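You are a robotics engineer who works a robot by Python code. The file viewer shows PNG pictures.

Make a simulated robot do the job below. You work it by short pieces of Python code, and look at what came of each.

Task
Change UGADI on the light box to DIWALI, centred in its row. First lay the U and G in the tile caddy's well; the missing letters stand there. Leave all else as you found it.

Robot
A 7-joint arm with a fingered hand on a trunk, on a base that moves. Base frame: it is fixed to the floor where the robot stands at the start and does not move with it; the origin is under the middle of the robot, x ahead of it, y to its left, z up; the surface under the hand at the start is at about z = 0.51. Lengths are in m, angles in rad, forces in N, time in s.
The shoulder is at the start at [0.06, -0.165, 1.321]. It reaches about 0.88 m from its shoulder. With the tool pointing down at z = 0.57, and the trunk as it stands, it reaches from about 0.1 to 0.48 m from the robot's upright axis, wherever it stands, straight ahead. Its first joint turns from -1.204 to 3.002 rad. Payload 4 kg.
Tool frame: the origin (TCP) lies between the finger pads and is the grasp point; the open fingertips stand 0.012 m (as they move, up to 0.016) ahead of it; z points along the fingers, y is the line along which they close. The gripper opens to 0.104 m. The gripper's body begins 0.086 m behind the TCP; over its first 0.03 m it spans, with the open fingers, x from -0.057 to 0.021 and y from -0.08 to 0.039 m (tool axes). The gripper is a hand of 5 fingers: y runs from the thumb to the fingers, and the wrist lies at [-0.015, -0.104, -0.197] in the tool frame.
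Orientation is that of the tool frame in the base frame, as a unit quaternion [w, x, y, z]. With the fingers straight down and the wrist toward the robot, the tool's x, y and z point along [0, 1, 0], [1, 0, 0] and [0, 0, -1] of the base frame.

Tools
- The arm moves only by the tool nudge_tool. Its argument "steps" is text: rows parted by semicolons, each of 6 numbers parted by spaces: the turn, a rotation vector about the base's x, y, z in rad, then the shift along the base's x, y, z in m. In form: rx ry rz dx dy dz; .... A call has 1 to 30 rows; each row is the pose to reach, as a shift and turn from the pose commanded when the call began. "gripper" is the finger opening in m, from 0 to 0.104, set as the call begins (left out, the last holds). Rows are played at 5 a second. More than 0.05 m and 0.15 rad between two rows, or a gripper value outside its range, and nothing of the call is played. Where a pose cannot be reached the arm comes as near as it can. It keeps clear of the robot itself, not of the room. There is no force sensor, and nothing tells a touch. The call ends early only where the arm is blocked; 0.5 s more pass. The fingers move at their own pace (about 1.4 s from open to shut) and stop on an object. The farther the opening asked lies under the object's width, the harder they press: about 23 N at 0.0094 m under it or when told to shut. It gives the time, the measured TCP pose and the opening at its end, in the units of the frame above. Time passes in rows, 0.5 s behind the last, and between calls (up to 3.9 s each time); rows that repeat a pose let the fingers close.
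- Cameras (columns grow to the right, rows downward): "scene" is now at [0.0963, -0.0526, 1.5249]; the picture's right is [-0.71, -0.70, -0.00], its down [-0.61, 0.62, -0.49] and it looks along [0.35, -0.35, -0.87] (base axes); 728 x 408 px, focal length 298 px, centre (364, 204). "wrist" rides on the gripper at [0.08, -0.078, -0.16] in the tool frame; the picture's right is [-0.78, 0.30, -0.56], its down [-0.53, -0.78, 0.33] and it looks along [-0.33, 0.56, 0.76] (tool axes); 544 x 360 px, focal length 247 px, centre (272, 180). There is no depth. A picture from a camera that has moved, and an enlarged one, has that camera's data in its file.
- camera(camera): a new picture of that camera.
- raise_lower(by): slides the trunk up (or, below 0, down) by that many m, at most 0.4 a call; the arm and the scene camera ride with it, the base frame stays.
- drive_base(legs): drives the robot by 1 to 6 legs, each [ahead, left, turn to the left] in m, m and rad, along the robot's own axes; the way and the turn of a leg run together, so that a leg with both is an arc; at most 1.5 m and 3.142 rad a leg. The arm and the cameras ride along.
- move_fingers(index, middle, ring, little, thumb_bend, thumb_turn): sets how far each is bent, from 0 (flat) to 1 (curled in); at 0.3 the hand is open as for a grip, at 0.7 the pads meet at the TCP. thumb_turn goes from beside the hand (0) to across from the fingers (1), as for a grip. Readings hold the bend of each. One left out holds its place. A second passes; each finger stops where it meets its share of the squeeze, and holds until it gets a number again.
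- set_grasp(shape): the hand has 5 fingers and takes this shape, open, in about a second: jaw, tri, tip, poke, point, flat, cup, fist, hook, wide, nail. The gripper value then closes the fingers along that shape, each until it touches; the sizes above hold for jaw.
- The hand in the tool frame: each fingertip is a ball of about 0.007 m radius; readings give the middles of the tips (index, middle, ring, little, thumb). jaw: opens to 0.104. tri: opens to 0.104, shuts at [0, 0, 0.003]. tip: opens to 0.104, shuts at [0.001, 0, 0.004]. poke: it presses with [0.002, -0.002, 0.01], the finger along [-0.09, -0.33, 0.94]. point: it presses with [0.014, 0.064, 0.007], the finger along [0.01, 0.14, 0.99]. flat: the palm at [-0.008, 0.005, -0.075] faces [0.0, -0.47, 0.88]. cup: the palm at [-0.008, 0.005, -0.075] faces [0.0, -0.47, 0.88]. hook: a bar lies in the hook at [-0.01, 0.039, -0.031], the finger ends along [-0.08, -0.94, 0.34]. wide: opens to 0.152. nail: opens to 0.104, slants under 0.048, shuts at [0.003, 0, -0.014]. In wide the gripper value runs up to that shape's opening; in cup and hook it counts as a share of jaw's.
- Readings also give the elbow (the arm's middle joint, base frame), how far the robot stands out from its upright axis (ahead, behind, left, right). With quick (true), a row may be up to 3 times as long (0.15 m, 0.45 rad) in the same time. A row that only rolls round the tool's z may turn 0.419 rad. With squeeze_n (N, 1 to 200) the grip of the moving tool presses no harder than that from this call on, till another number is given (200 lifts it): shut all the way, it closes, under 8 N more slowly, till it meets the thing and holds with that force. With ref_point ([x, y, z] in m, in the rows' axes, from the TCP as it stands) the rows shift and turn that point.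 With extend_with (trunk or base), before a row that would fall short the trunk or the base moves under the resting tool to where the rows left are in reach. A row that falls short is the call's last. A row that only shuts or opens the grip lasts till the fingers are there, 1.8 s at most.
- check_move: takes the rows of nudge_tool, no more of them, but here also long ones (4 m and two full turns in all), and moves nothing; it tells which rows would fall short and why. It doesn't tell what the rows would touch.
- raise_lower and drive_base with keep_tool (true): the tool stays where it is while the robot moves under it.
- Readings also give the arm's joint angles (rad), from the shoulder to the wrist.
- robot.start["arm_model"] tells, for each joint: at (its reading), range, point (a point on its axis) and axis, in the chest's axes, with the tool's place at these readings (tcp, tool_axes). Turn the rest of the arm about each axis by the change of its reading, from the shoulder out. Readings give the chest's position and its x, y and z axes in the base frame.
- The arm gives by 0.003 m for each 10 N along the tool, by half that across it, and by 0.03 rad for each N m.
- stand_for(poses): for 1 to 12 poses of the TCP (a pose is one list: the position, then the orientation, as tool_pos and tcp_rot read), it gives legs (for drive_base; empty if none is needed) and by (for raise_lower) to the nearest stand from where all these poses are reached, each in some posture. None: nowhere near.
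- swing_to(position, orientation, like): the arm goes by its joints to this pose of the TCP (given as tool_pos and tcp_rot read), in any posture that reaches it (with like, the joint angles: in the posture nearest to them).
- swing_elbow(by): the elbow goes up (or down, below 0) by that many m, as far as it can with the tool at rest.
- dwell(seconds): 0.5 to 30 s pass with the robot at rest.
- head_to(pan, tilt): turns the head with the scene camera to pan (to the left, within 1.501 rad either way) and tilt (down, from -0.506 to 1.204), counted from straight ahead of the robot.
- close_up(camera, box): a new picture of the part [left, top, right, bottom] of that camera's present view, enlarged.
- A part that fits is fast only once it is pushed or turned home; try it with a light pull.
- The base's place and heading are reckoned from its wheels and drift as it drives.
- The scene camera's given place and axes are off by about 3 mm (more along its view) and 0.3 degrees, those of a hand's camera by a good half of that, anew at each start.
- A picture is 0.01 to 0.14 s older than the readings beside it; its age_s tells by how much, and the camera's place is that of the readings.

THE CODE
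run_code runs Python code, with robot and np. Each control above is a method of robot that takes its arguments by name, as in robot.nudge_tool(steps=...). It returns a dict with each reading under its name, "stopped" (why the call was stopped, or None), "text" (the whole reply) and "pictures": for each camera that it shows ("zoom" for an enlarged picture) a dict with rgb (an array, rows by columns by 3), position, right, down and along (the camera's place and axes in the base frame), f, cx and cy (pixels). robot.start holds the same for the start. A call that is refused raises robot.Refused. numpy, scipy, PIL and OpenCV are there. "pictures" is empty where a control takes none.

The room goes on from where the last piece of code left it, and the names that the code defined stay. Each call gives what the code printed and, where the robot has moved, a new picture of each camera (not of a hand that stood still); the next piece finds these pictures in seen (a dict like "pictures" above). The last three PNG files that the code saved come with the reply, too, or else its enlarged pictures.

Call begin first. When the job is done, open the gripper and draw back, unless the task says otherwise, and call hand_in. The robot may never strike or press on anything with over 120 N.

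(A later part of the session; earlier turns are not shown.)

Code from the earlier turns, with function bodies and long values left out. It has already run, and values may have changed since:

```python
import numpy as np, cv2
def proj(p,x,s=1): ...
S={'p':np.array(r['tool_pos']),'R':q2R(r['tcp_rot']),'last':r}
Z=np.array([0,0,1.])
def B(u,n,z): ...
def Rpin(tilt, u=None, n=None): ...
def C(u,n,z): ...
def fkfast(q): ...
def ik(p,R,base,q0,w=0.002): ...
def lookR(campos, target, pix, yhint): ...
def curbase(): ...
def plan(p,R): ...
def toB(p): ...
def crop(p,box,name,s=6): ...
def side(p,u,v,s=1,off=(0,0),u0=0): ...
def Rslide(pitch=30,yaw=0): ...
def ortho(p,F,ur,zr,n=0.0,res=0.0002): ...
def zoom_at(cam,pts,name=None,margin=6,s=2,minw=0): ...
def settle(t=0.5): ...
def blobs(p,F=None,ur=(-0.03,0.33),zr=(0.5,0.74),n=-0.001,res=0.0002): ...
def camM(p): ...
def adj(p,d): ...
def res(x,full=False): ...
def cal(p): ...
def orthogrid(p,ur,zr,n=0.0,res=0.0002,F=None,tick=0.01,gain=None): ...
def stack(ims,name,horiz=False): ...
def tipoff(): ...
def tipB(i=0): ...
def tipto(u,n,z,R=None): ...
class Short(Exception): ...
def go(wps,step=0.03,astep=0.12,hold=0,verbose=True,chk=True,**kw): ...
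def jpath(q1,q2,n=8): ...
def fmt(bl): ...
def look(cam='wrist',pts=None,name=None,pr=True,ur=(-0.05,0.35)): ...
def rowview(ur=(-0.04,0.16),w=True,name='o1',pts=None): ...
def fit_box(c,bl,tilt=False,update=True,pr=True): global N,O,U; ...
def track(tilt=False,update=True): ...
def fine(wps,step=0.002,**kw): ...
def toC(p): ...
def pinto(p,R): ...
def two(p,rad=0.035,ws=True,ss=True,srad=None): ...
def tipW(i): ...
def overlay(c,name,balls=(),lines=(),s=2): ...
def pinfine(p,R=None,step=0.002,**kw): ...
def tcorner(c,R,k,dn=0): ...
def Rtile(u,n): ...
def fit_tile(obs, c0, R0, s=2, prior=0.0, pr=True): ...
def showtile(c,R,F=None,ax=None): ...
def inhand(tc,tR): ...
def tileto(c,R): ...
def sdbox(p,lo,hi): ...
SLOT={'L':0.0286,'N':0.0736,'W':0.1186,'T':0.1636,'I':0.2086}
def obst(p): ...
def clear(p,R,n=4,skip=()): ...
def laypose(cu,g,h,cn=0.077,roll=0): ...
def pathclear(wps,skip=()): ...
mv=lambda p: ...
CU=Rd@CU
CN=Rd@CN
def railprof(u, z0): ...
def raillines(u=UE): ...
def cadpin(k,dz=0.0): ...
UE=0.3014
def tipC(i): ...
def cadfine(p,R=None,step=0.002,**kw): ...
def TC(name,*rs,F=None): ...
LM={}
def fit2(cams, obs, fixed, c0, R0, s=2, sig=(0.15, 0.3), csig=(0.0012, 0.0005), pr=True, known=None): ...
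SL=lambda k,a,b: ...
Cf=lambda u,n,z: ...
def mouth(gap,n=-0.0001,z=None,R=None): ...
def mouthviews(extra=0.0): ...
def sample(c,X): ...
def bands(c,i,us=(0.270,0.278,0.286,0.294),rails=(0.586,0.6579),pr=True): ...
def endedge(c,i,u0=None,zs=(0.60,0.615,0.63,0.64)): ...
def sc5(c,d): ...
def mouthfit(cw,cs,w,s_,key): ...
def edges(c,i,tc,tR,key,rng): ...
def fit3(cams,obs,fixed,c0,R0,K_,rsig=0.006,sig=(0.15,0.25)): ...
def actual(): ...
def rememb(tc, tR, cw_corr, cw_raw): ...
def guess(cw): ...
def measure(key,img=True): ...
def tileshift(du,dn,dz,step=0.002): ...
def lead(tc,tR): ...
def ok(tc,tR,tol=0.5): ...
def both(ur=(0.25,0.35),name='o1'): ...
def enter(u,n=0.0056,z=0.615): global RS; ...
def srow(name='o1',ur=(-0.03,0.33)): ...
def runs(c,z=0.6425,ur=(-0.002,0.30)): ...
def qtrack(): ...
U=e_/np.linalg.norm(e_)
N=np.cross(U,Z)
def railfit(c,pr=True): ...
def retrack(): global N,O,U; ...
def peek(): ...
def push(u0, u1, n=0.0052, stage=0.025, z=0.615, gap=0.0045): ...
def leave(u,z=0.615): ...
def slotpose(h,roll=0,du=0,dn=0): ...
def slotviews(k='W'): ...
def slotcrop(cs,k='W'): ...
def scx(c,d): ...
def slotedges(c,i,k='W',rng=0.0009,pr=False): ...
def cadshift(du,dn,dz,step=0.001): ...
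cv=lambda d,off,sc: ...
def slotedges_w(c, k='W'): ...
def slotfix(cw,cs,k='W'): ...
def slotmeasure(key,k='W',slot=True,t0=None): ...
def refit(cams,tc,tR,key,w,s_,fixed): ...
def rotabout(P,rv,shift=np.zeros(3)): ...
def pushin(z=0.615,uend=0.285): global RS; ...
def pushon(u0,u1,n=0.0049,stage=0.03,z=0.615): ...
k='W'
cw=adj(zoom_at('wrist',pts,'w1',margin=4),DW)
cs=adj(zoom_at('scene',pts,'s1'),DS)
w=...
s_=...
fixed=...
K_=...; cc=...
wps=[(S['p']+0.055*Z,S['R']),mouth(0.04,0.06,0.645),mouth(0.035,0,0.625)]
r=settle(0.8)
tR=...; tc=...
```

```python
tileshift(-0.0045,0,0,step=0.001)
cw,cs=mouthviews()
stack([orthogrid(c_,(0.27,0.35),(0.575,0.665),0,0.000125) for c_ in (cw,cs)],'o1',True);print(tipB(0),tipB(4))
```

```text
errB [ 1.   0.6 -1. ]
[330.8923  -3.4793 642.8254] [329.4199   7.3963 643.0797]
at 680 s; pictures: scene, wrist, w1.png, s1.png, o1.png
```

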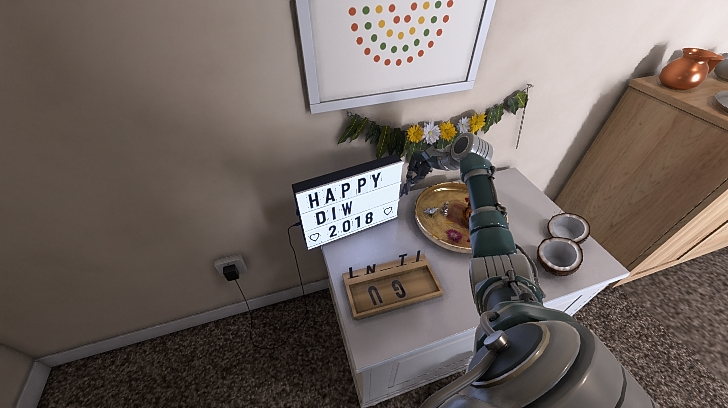

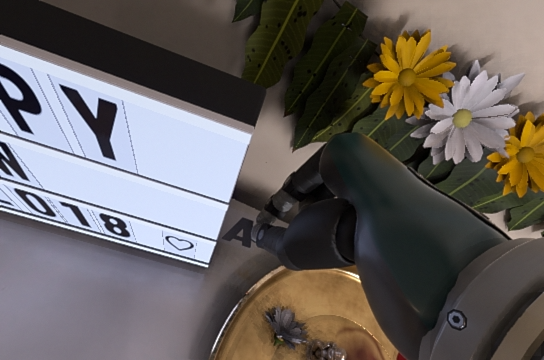

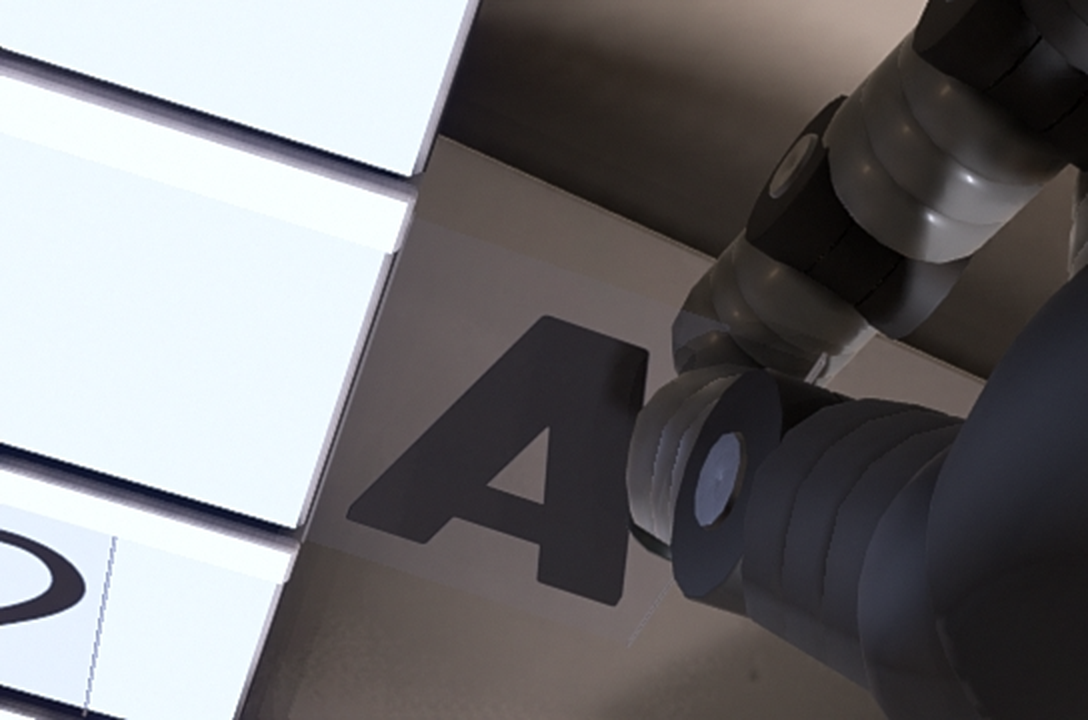

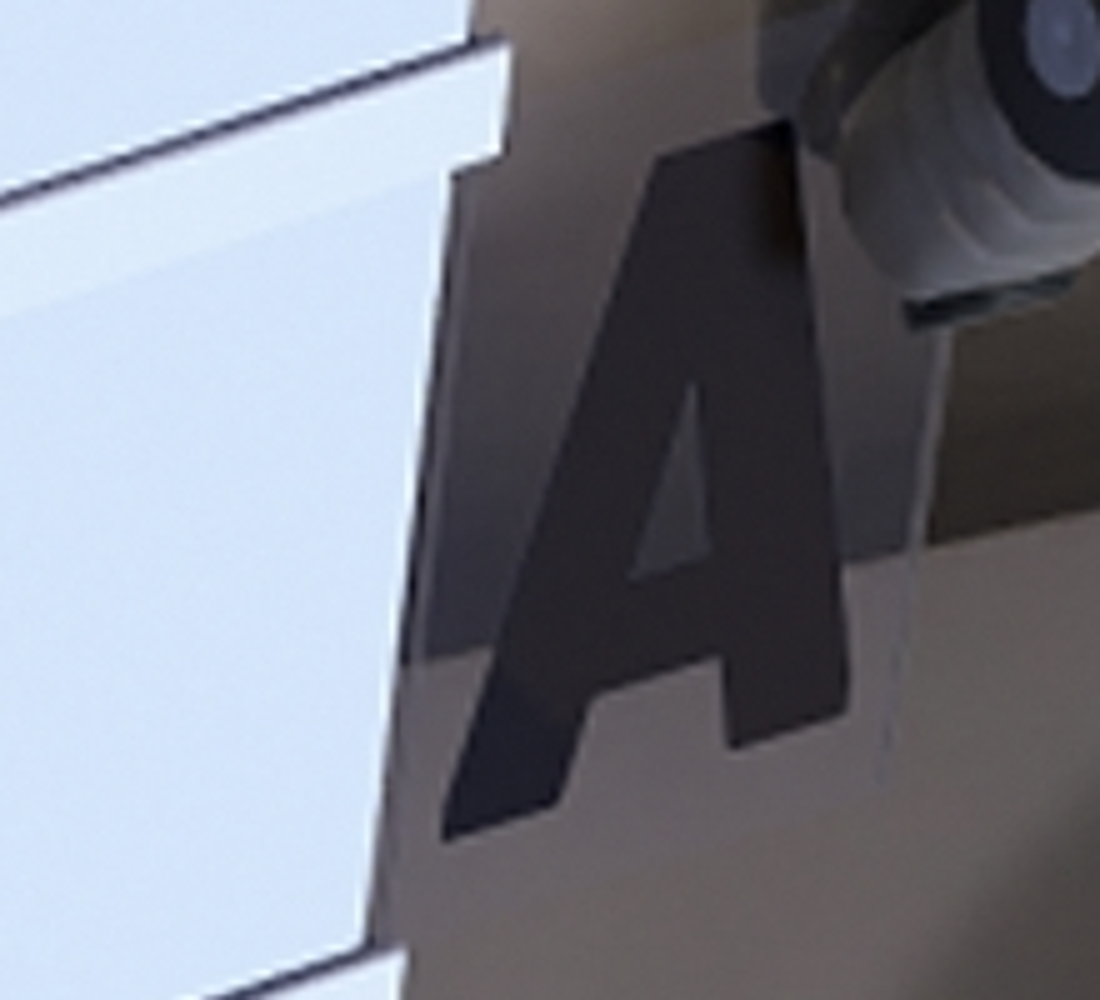

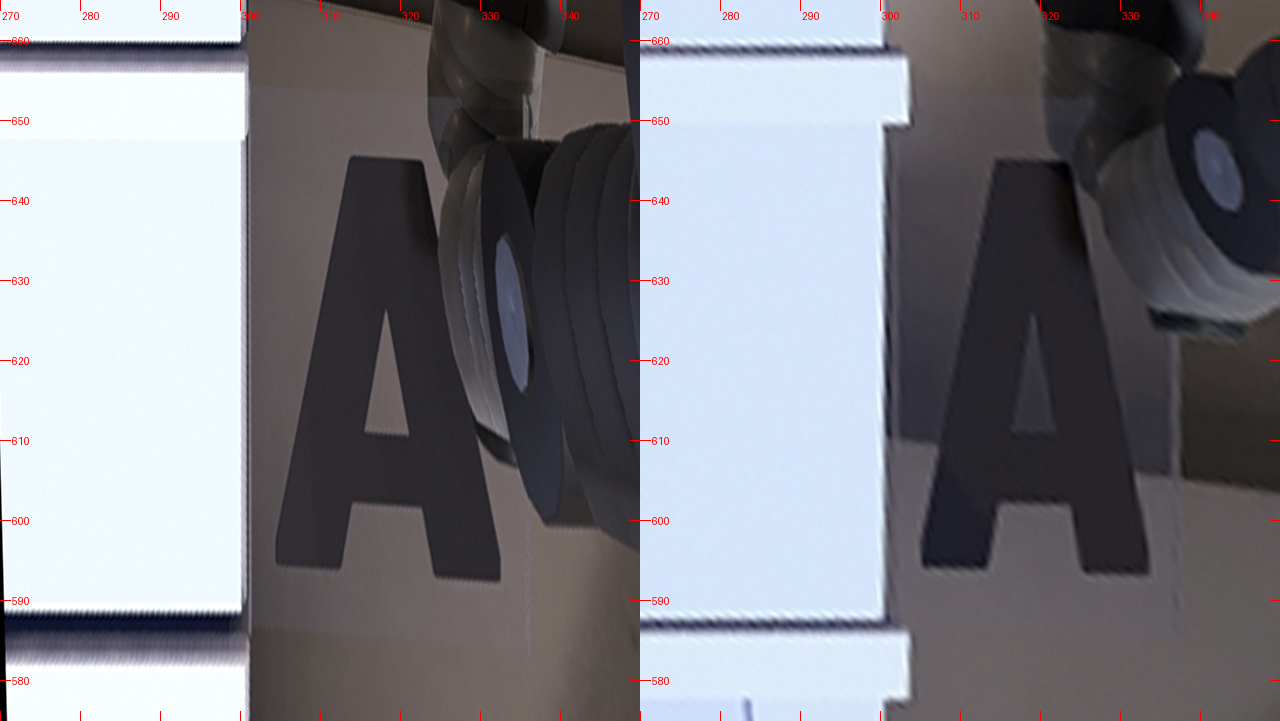

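```python
tc,tR=measure('A');print(S['last']['fingertips'],S['last']['bend'])
```

```text
nobs 14 14 22 chi rms 1.46 max 7.4
  nobs 14 14 22 chi rms 1.13 max 4.0
  TL [301.3  -0.7 653.2]  TR [335.6   0.7 653.2]  BR [335.5   1.1 586.5]  BL [301.2  -0.2 586.6]
  rot about u,n,z deg [-0.39 -0.05 -2.31]
[[0.0009, 0.0054, 0.0039], [-0.009, -0.0018, -0.0589], [-0.025, -0.0039, -0.0661], [-0.0372, -0.0052, -0.0713], [0.0016, -0.0055, 0.0028]] [0.69, 1.0, 1.0, 1.0, 0.7, 1.0]
at 680 s; pictures: w1.png, s1.png, o1.png
```

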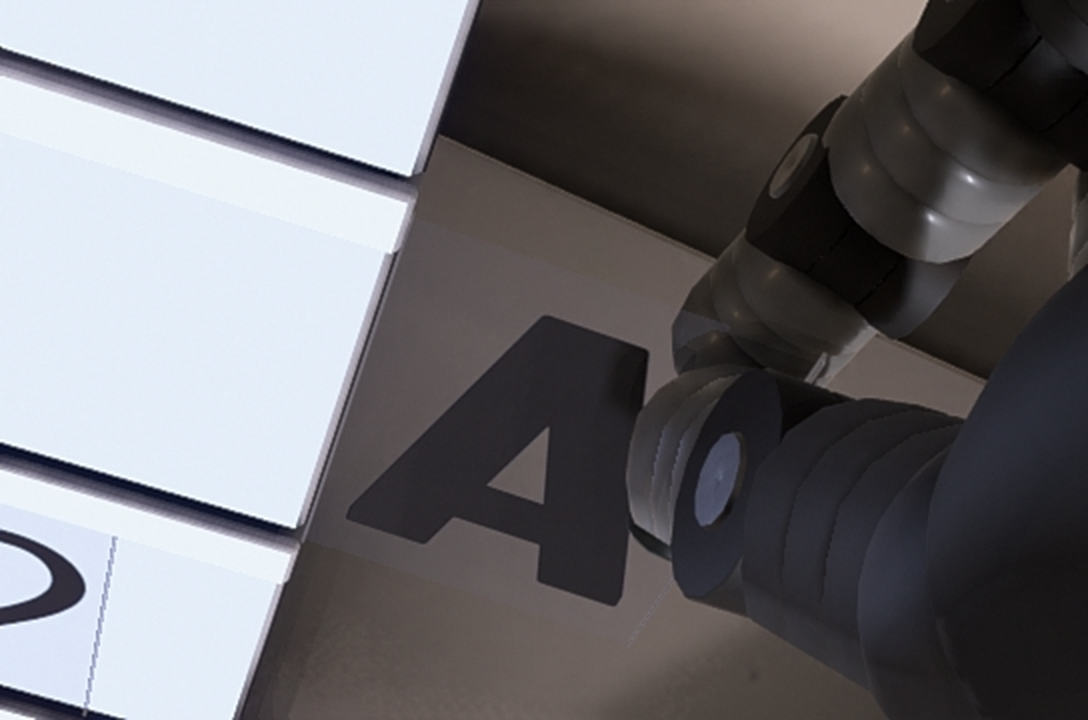

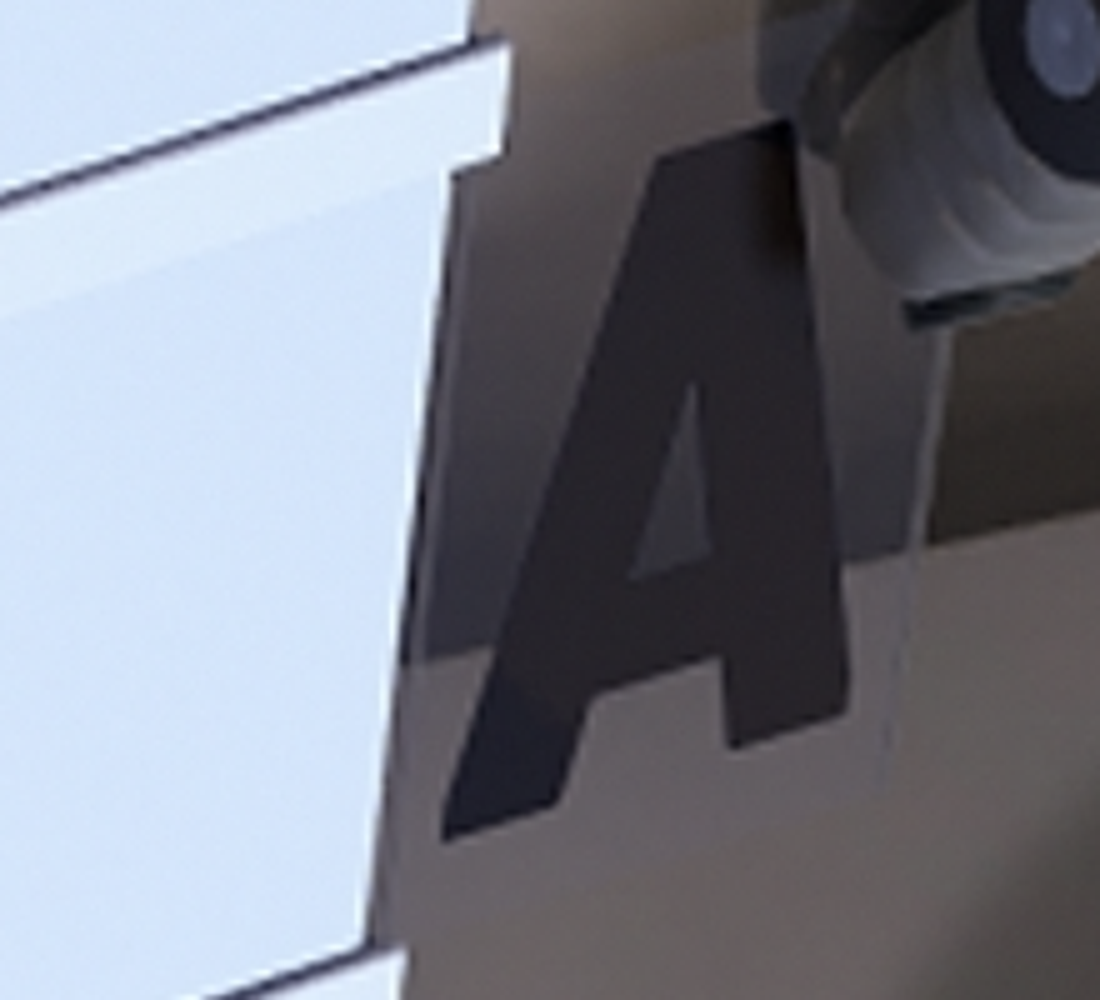

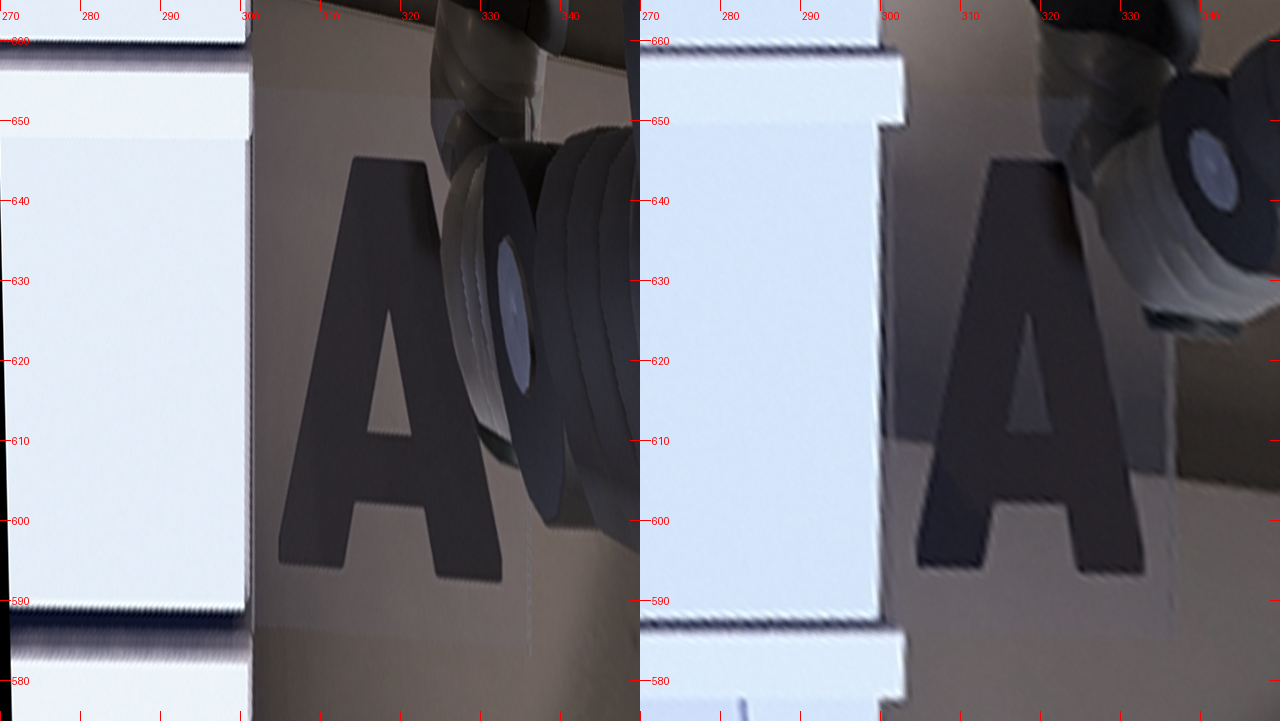

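```python
rememb(tc,tR,S['ccams'][0],None)
tileshift(0.002,0.0004,0.0006,step=0.001)
tc,tR=measure('A',img=False);rememb(tc,tR,S['ccams'][0],None);print(S['last']['fingertips'][0],S['last']['fingertips'][4])
stack([orthogrid(c_,(0.27,0.35),(0.575,0.665),0,0.000125) for c_ in S['ccams']],'o1',True)
```

```text
errB [ 0.7 -0.1 -0.5]
  nobs 14 14 22 chi rms 0.88 max 2.7
  nobs 14 14 22 chi rms 0.93 max 2.8
  TL [302.1   0.6 654.4]  TR [336.3   1.8 654.4]  BR [336.2   2.1 587.7]  BL [302.    0.9 587.7]
  rot about u,n,z deg [-0.28 -0.07 -1.99]
[0.0009, 0.0054, 0.0039] [0.0005, -0.0066, 0.004]
at 682 s; pictures: scene, wrist, w1.png, s1.png, o1.png
```

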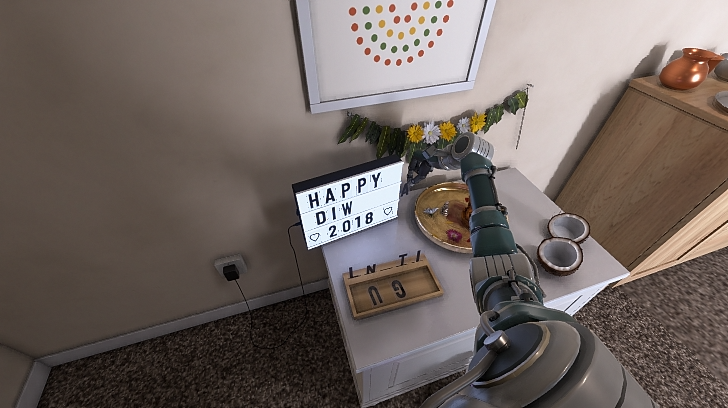

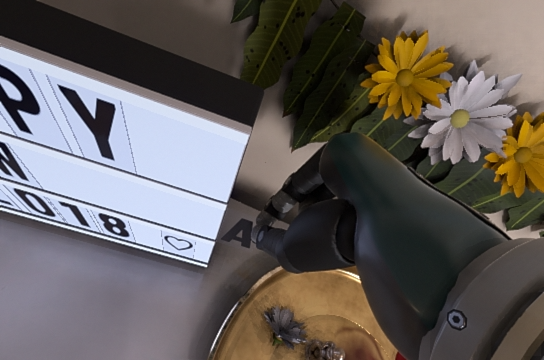

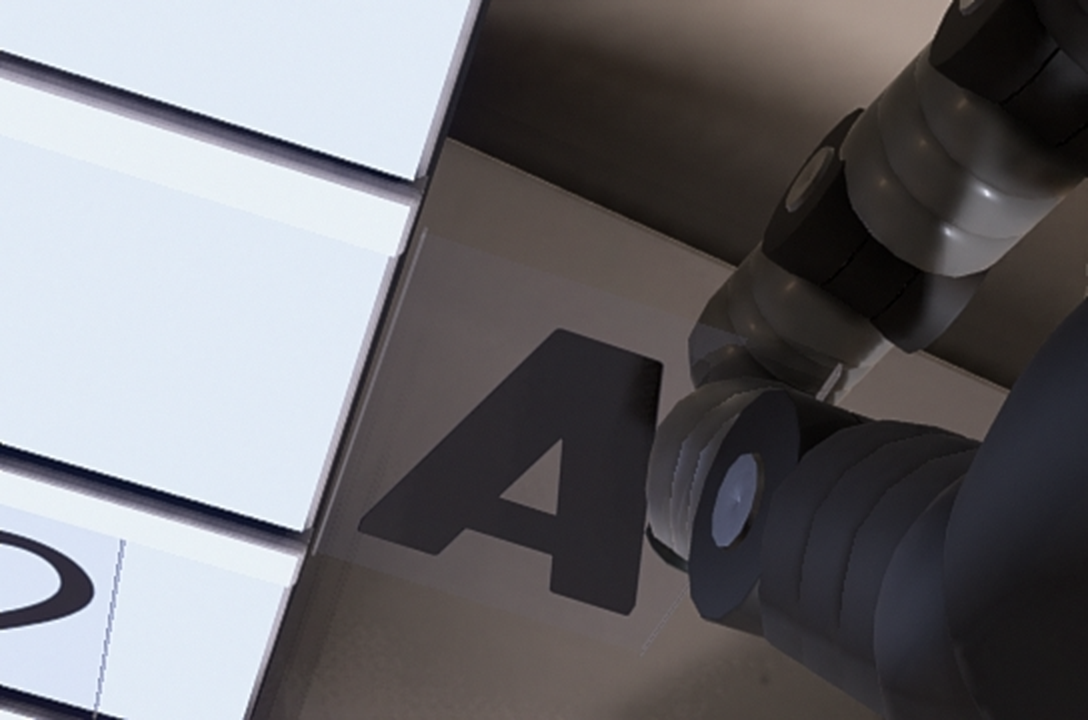

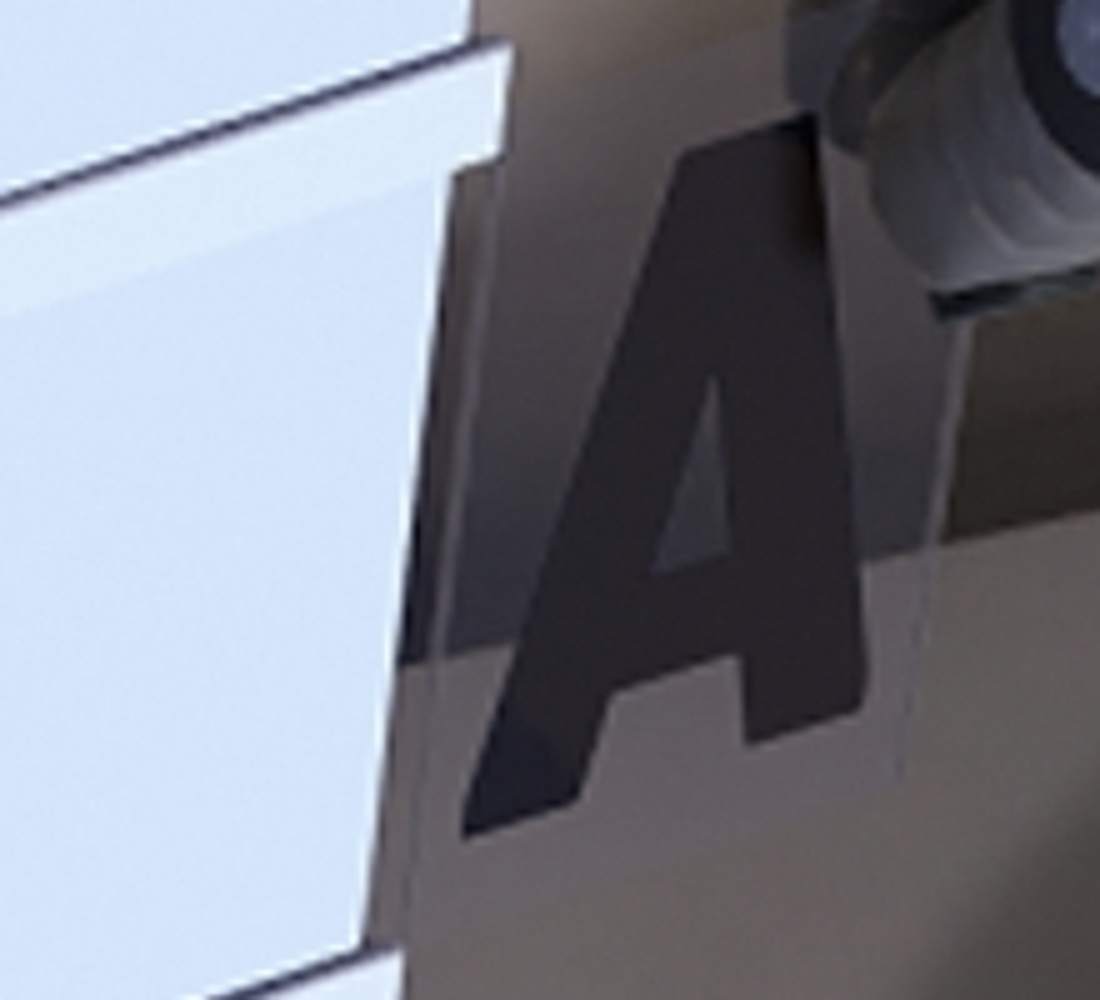

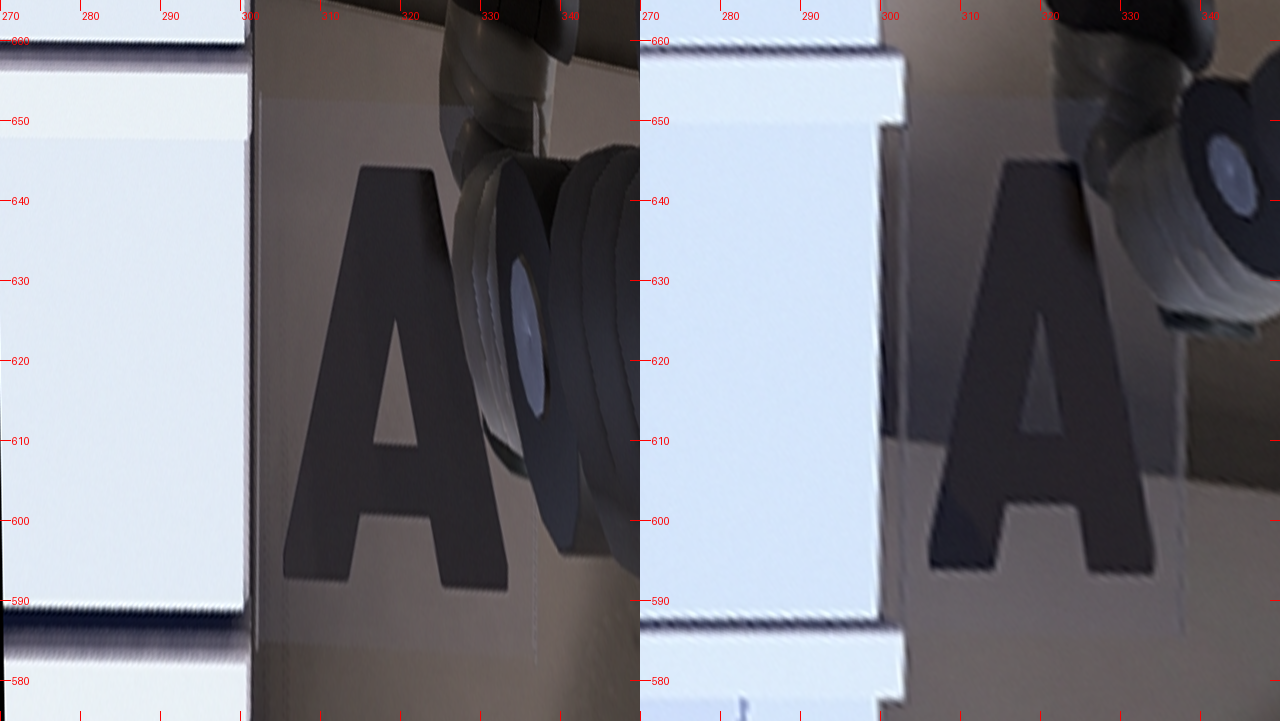

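```python
P=(tcorner(tc,tR,'TL')+tcorner(tc,tR,'BL'))/2
wp=rotabout(P,Z*np.radians(1.5),0.001*U-0.0005*N-0.0004*Z)
go([wp],step=0.001,astep=0.01,verbose=False);settle(0.7)
tc,tR=measure('A',img=False);rememb(tc,tR,S['ccams'][0],None)
def ok2(tc,tR,n0=0.1,z0=587.2,tol=0.4):
    a,b=lead(tc,tR);return abs(a[1]-n0)<tol+0.1 and abs(b[1]-n0)<tol+0.1 and abs(b[2]-z0)<tol
def align(key,tc,tR,n0=0.1,z0=587.2,nit=5,gap=1.2):
    for it in range(nit):
        a,b=lead(tc,tR)
        if ok2(tc,tR,n0,z0): print('OK');return tc,tR,True
        du=np.clip(UE*1000+gap-min(a[0],b[0]),-1.5,1.5)/1000
        tileshift(du,(n0-(a[1]+b[1])/2)/1000*0.8,(z0-b[2])/1000*0.8,step=0.001)
        tc,tR=measure(key,img=False);rememb(tc,tR,S['ccams'][0],None)
    return tc,tR,ok2(tc,tR,n0,z0)
tc,tR,good=align('A',tc,tR)
stack([orthogrid(c_,(0.27,0.35),(0.575,0.665),0,0.000125) for c_ in S['ccams']],'o1',True)
```

```text
nobs 14 14 22 chi rms 0.92 max 2.6
  nobs 14 14 22 chi rms 0.91 max 2.7
  TL [303.1   1.  653.9]  TR [337.4   1.2 653.8]  BR [337.1   1.7 587.1]  BL [302.8   1.5 587.2]
  rot about u,n,z deg [-0.41 -0.19 -0.36]
errB [ 1.4 -1.2 -0.6]
  nobs 14 14 22 chi rms 0.89 max 2.7
  nobs 14 14 22 chi rms 0.89 max 2.5
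  TL [302.9  -0.5 653.7]  TR [337.2  -0.2 653.7]  BR [337.1   0.2 587. ]  BL [302.8  -0.  587. ]
  rot about u,n,z deg [-0.38 -0.11 -0.37]
errB [-0.2  1.5 -0.4]
  nobs 14 14 22 chi rms 0.91 max 2.8
  nobs 14 14 22 chi rms 0.90 max 2.7
  TL [302.8   0.3 654.6]  TR [337.1   0.5 654.5]  BR [336.9   1.  587.8]  BL [302.6   0.7 587.9]
  rot about u,n,z deg [-0.38 -0.17 -0.37]
errB [ 0.2  0.5 -0.7]
  nobs 14 14 22 chi rms 0.89 max 2.7
  nobs 14 14 22 chi rms 0.89 max 2.5
  TL [303.    0.1 653.5]  TR [337.3   0.3 653.4]  BR [337.2   0.8 586.7]  BL [302.9   0.5 586.8]
  rot about u,n,z deg [-0.39 -0.1  -0.43]
errB [ 1.2 -1.2 -2.8]
  nobs 14 14 22 chi rms 0.89 max 3.0
  nobs 14 14 22 chi rms 0.91 max 3.0
  TL [302.5  -0.6 653.2]  TR [336.8  -0.4 653.1]  BR [336.6   0.  586.4]  BL [302.3  -0.1 586.5]
  rot about u,n,z deg [-0.42 -0.2  -0.31]
errB [-0.2 -0.5 -1.4]
  nobs 14 9 22 chi rms 0.74 max 2.2
  nobs 14 14 22 chi rms 0.81 max 2.6
  TL [303.    0.9 654.9]  TR [337.3   0.4 654.8]  BR [337.3   0.8 588.1]  BL [303.    1.2 588.2]
  rot about u,n,z deg [-0.3  -0.02  0.74]
at 689 s; pictures: scene, wrist, w1.png, s1.png, o1.png
```

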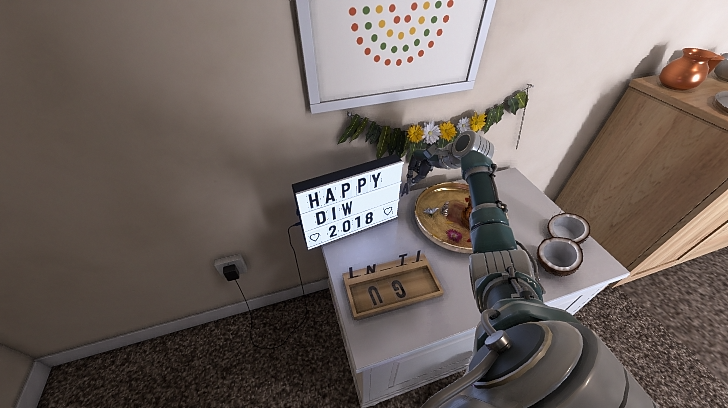

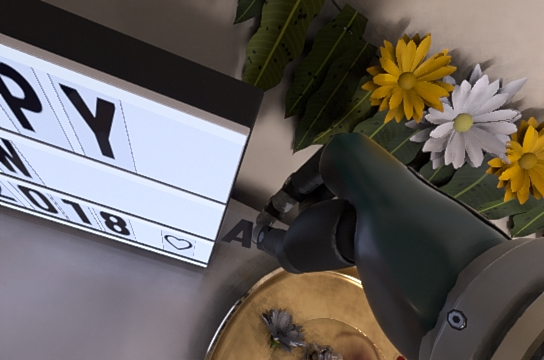

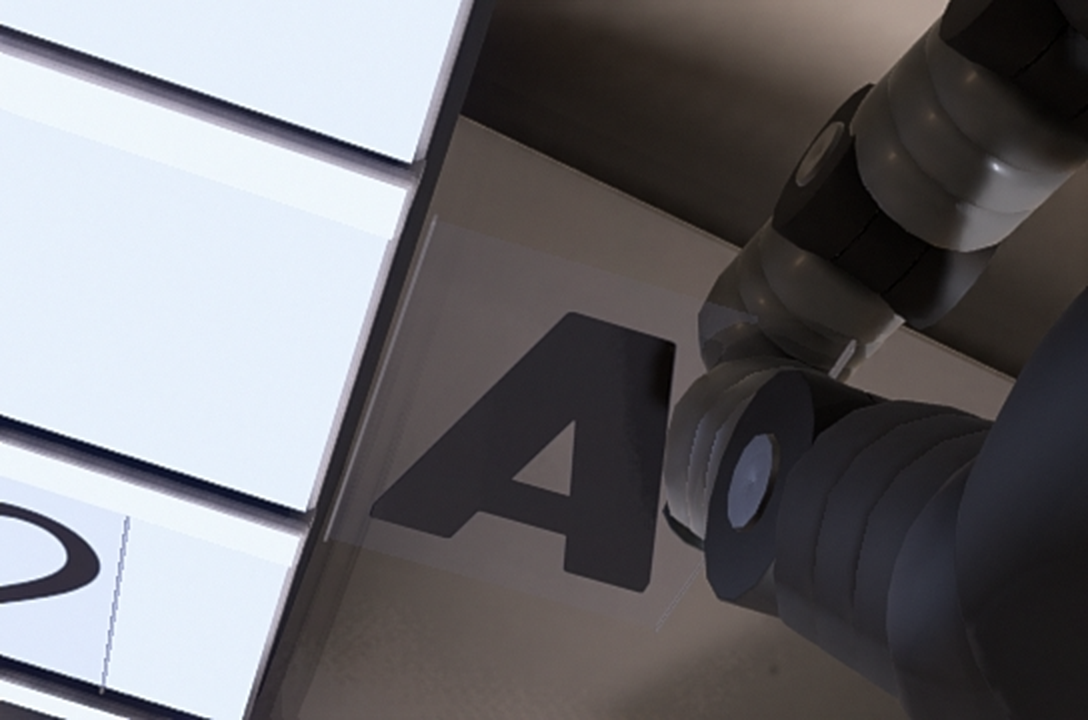

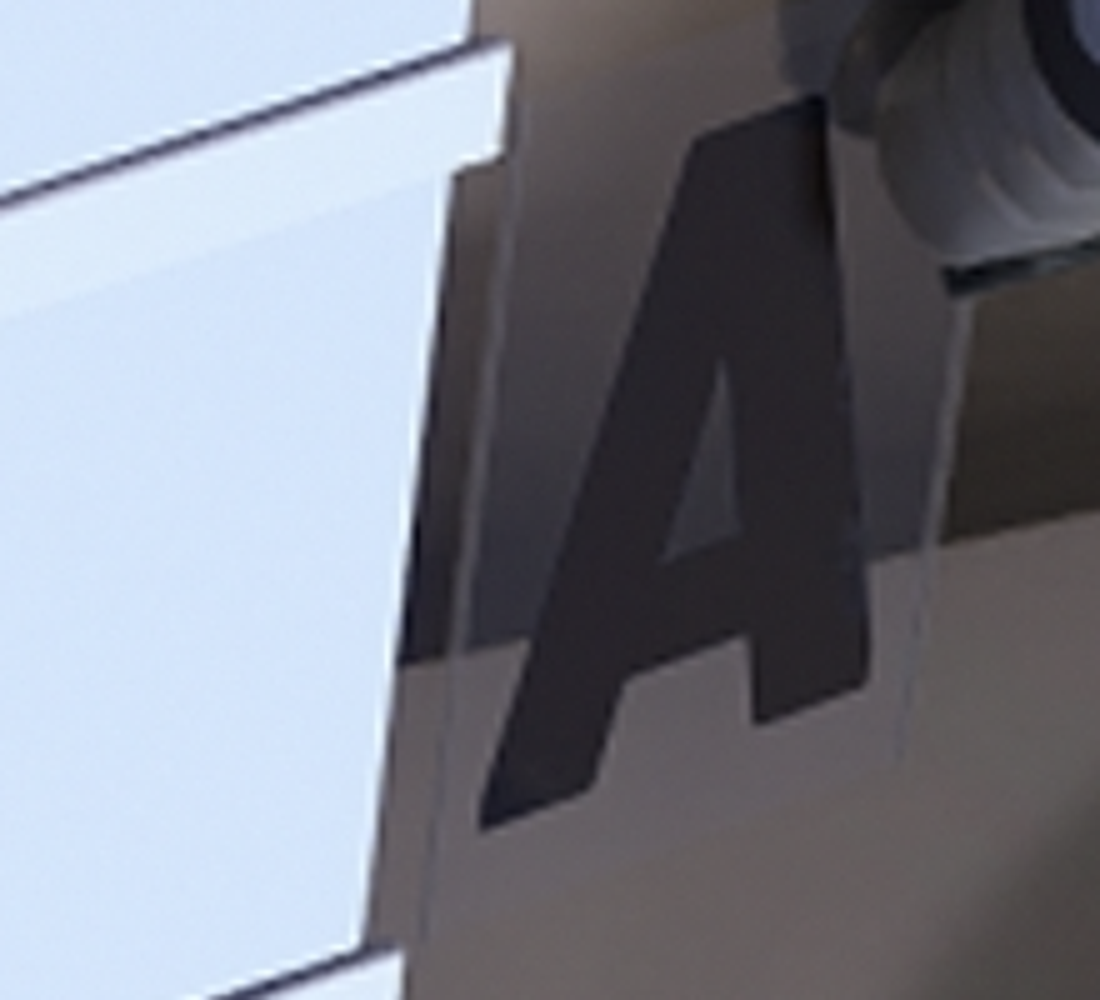

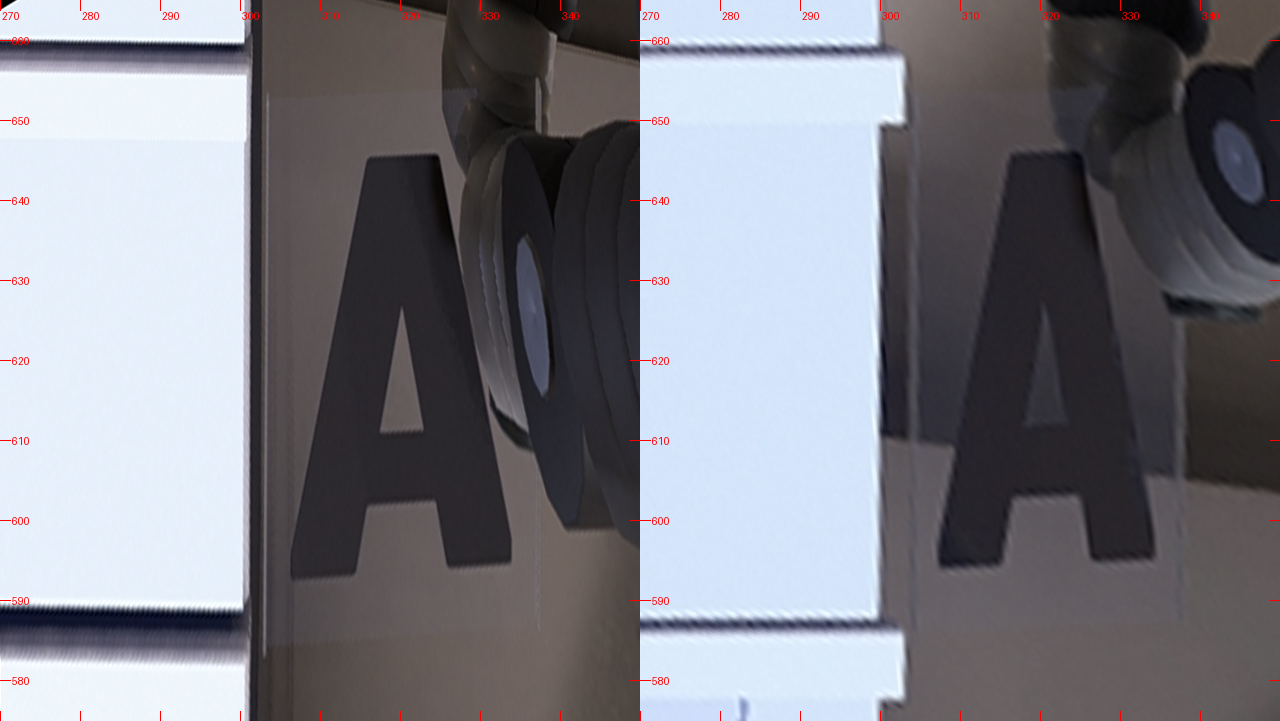

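```python
tileshift(0,-0.0003,-0.0005,step=0.001)
tc,tR=measure('A',img=False);rememb(tc,tR,S['ccams'][0],None)
tileshift(-0.005,0,0,step=0.001)
cw,cs=mouthviews()
stack([orthogrid(c_,(0.27,0.35),(0.575,0.665),0,0.000125) for c_ in (cw,cs)],'o1',True);print(tipB(0),tipB(4))
```

```text
errB [ 0.4  0.6 -0.9]
  nobs 13 8 22 chi rms 0.53 max 1.7
  nobs 14 8 22 chi rms 0.49 max 1.5
  TL [303.2   1.6 656.8]  TR [337.5   0.6 656.8]  BR [337.6   0.6 590.1]  BL [303.3   1.6 590.1]
  rot about u,n,z deg [0.03 0.08 1.65]
errB [ 1.5  0.2 -0.4]
[328.5509  -5.1588 643.1439] [329.4174   6.1396 643.6404]
at 692 s; pictures: scene, wrist, w1.png, s1.png, o1.png
```

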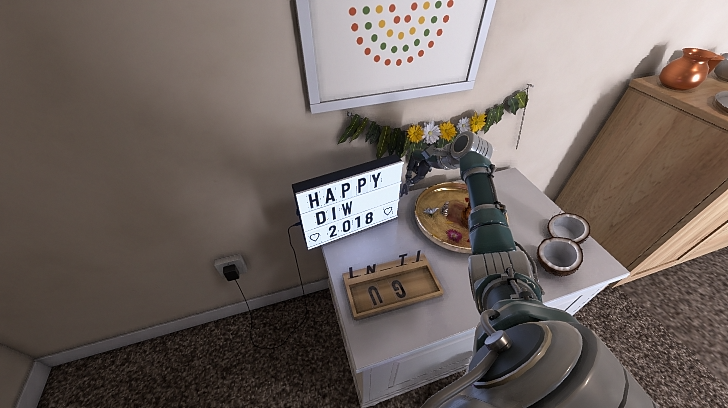

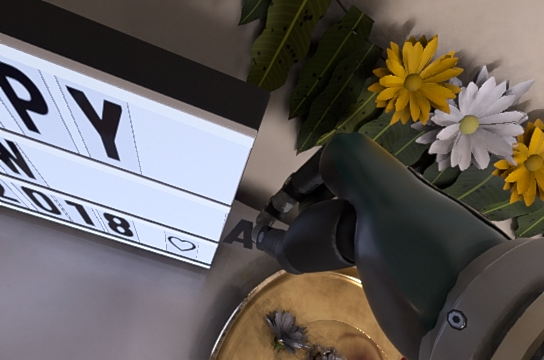

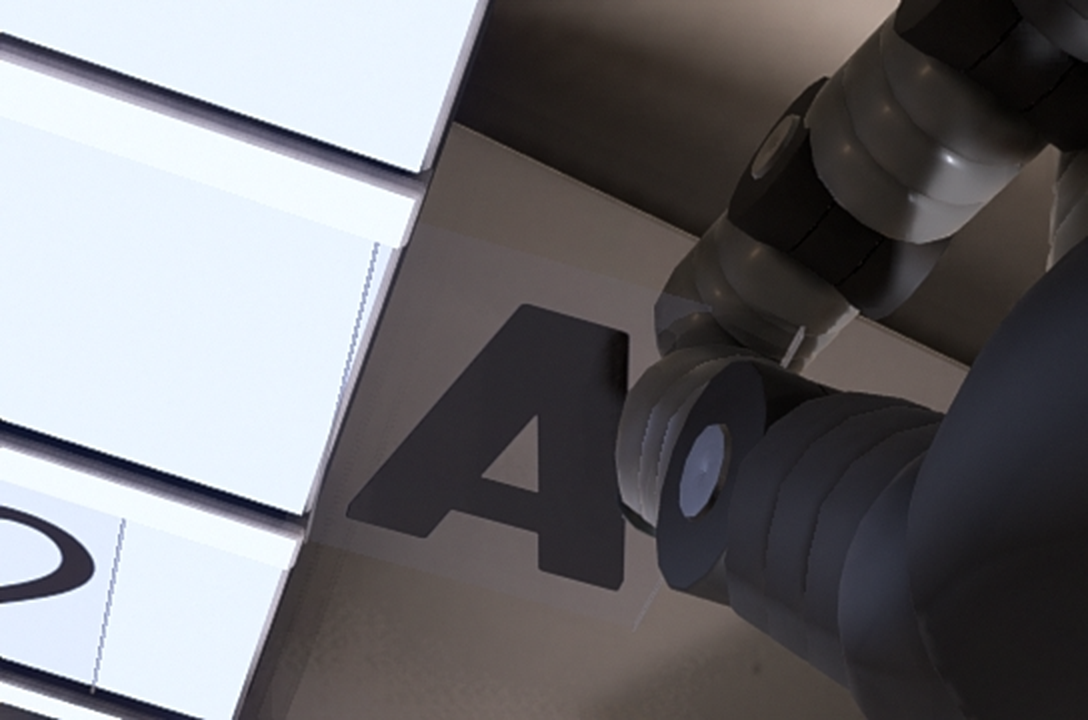

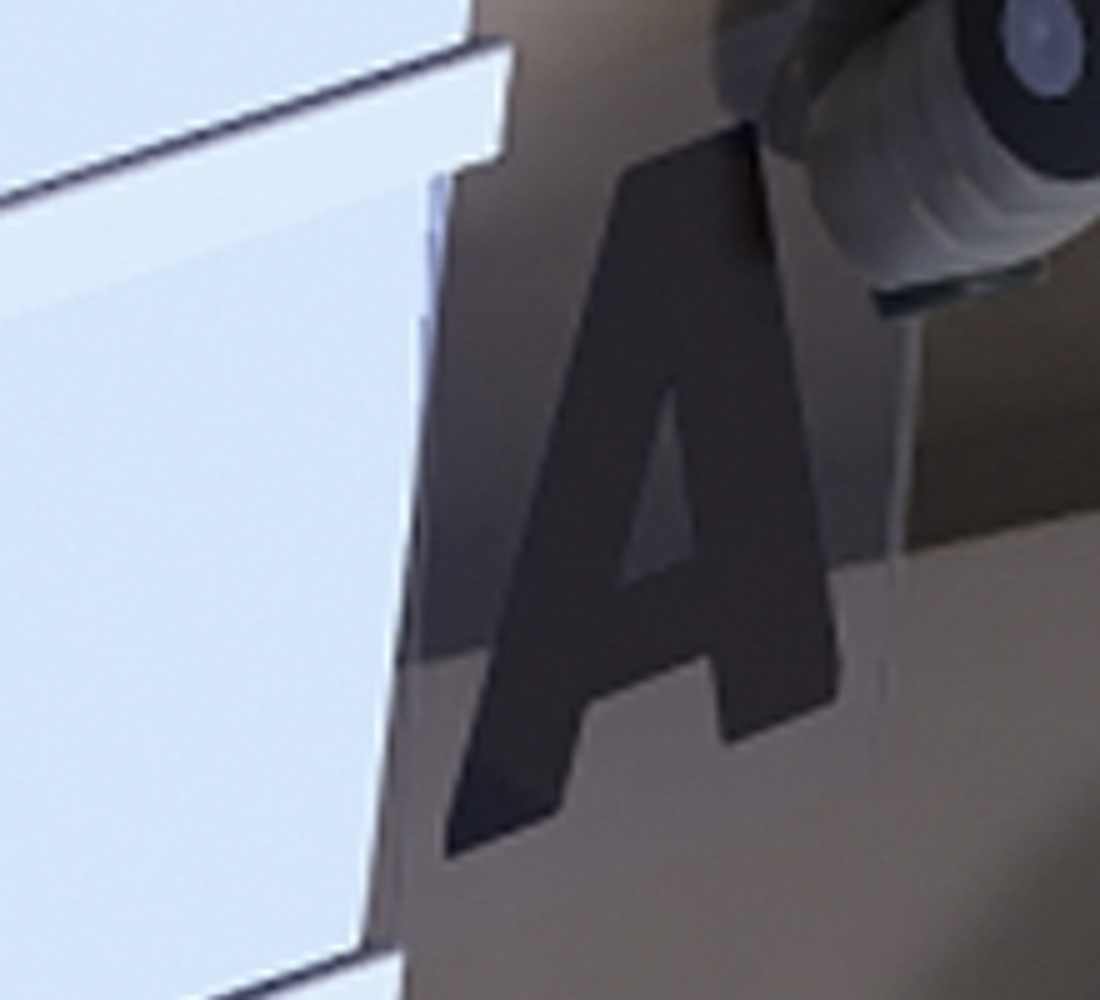

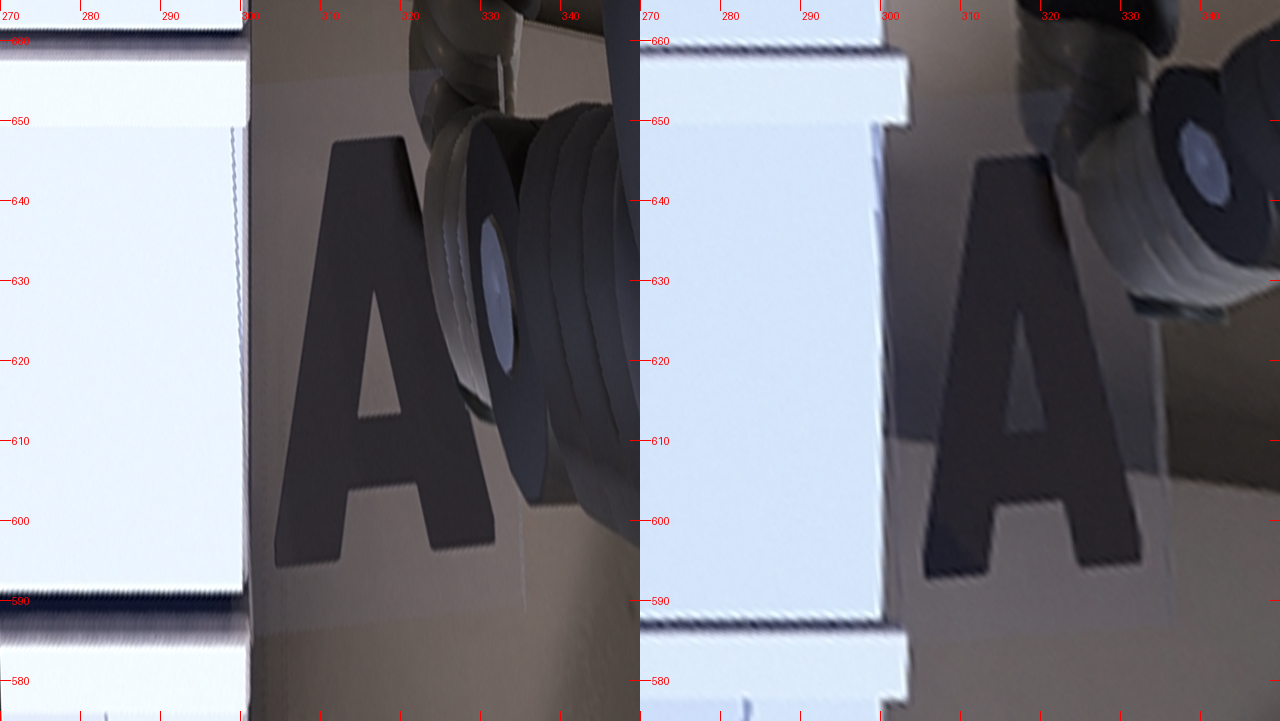

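```python
LMA=dict(LM['A'])
LM['A'].update({'a':np.array([-0.0045,0.0251]),'b':np.array([0.0045,0.0251]),'c':np.array([0.0140,-0.0252]),'d':np.array([0.0058,-0.0252]),'e':np.array([-0.0060,-0.0252]),'f':np.array([-0.0141,-0.0252])})
w={'a':(523,303),'b':(629,333),'c':(621,591),'d':(537,567),'e':(421,537),'f':(346,515),'BR':(633,631),'TR':(800,328)}
s_=sc5(cs,{'a':(620,172),'b':(751,122),'c':(836,699),'d':(728,747),'e':(560,808),'f':(445,860)})
fixed=bands(cw,0)+bands(cs,1)+endedge(cw,0)+endedge(cs,1)
obs=[(0,j,v) for j,v in w.items()]+[(1,j,v) for j,v in s_.items()]+[(0,('TL','BL'),(376,243)),(0,('TL','BL'),(345,385))]+[(1,('TR','BR'),v) for v in sc5(cs,{1:(912,350),2:(880,740)}).values()]+[(1,('TL','BL'),v) for v in sc5(cs,{1:(411,680),2:(400,880)}).values()]
tc,tR,cc,K_=fit2([cw,cs],obs,fixed,B(0.317,0,0.6205),Rtile(U,N));showtile(tc,tR)
print({a:np.round(np.array(b)*1000,1) for a,b in K_.items()})
px=proj(cw,B(0.3014,0,0.586));x0,y0=int(px[0])-40,int(px[1])-35
crop(cw,(x0,y0,x0+100,y0+80),'o1',10)
px=proj(cs,B(0.3014,0,0.586));x0,y0=int(px[0])-30,int(px[1])-35
crop(cs,(x0,y0,x0+80,y0+60),'o2',12)
```

```text
cam 0 rail 0.586 [(1.97, 6.4), (1.97, 6.4), (1.97, 6.3)]
cam 0 rail 0.6579 [(1.4, 3.6), (1.37, 3.6), (1.35, 3.7)]
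cam 1 rail 0.586 [(0.15, 1.9), (0.12, 1.9), (0.17, 1.9), (0.15, 2.0)]
cam 1 rail 0.6579 [(0.02, 1.6), (0.05, 1.7), (-0.03, 1.7), (-0.03, 1.7)]
cam 0 end [-0.5, -0.8, -0.2, -0.2]
cam 1 end [0.35, 0.35, 0.2, -0.1]
chi [ 0.3 -0.1  0.1  0.  -0.7  0.2  0.2  0.8  0.6 -0.3 -0.4  0.7  0.4 -0.5
 -0.3  0.3 -0.5  0.3 -0.2 -0.   1.1 -0.5 -1.2 -0.8 -0.9  0.4  0.1 -0.8
  0.7 -0.7 -0.3  0.2 -0.1  0.3  0.2  0.2  0.2  0.   0.1  0.2 -0.3 -0.3
 -0.4 -0.3 -0.  -0.1  0.1  0.1 -0.1 -2.5  1.6  1.5  0.1  0.1 -0.3 -1.1]
cam corr [-0.3  0.5 -0.1 -1.8  2.1 -0.4 -0.1  0.1  0.  -0.  -0.1 -0. ] sd mm [0.21 0.13 0.54] deg [0.2  0.2  0.59]
  TL [299.1  -0.8 651.4]  TR [333.3  -1.9 653. ]  BR [336.4  -0.2 586.3]  BL [302.2   0.9 584.8]
  rot about u,n,z deg [-1.47  2.66  1.73]
{'TL': array([-17.2,  33.3]), 'TR': array([17.2, 33.3]), 'BR': array([ 17.2, -33.3]), 'BL': array([-17.2, -33.3]), 'a': array([-4.5, 25.3]), 'b': array([ 4.6, 25.2]), 'c': array([ 14., -25.]), 'd': array([  5.4, -24.7]), 'e': array([ -6.4, -24.6]), 'f': array([-14.1, -24.6])}
at 692 s; pictures: o1.png, o2.png
```

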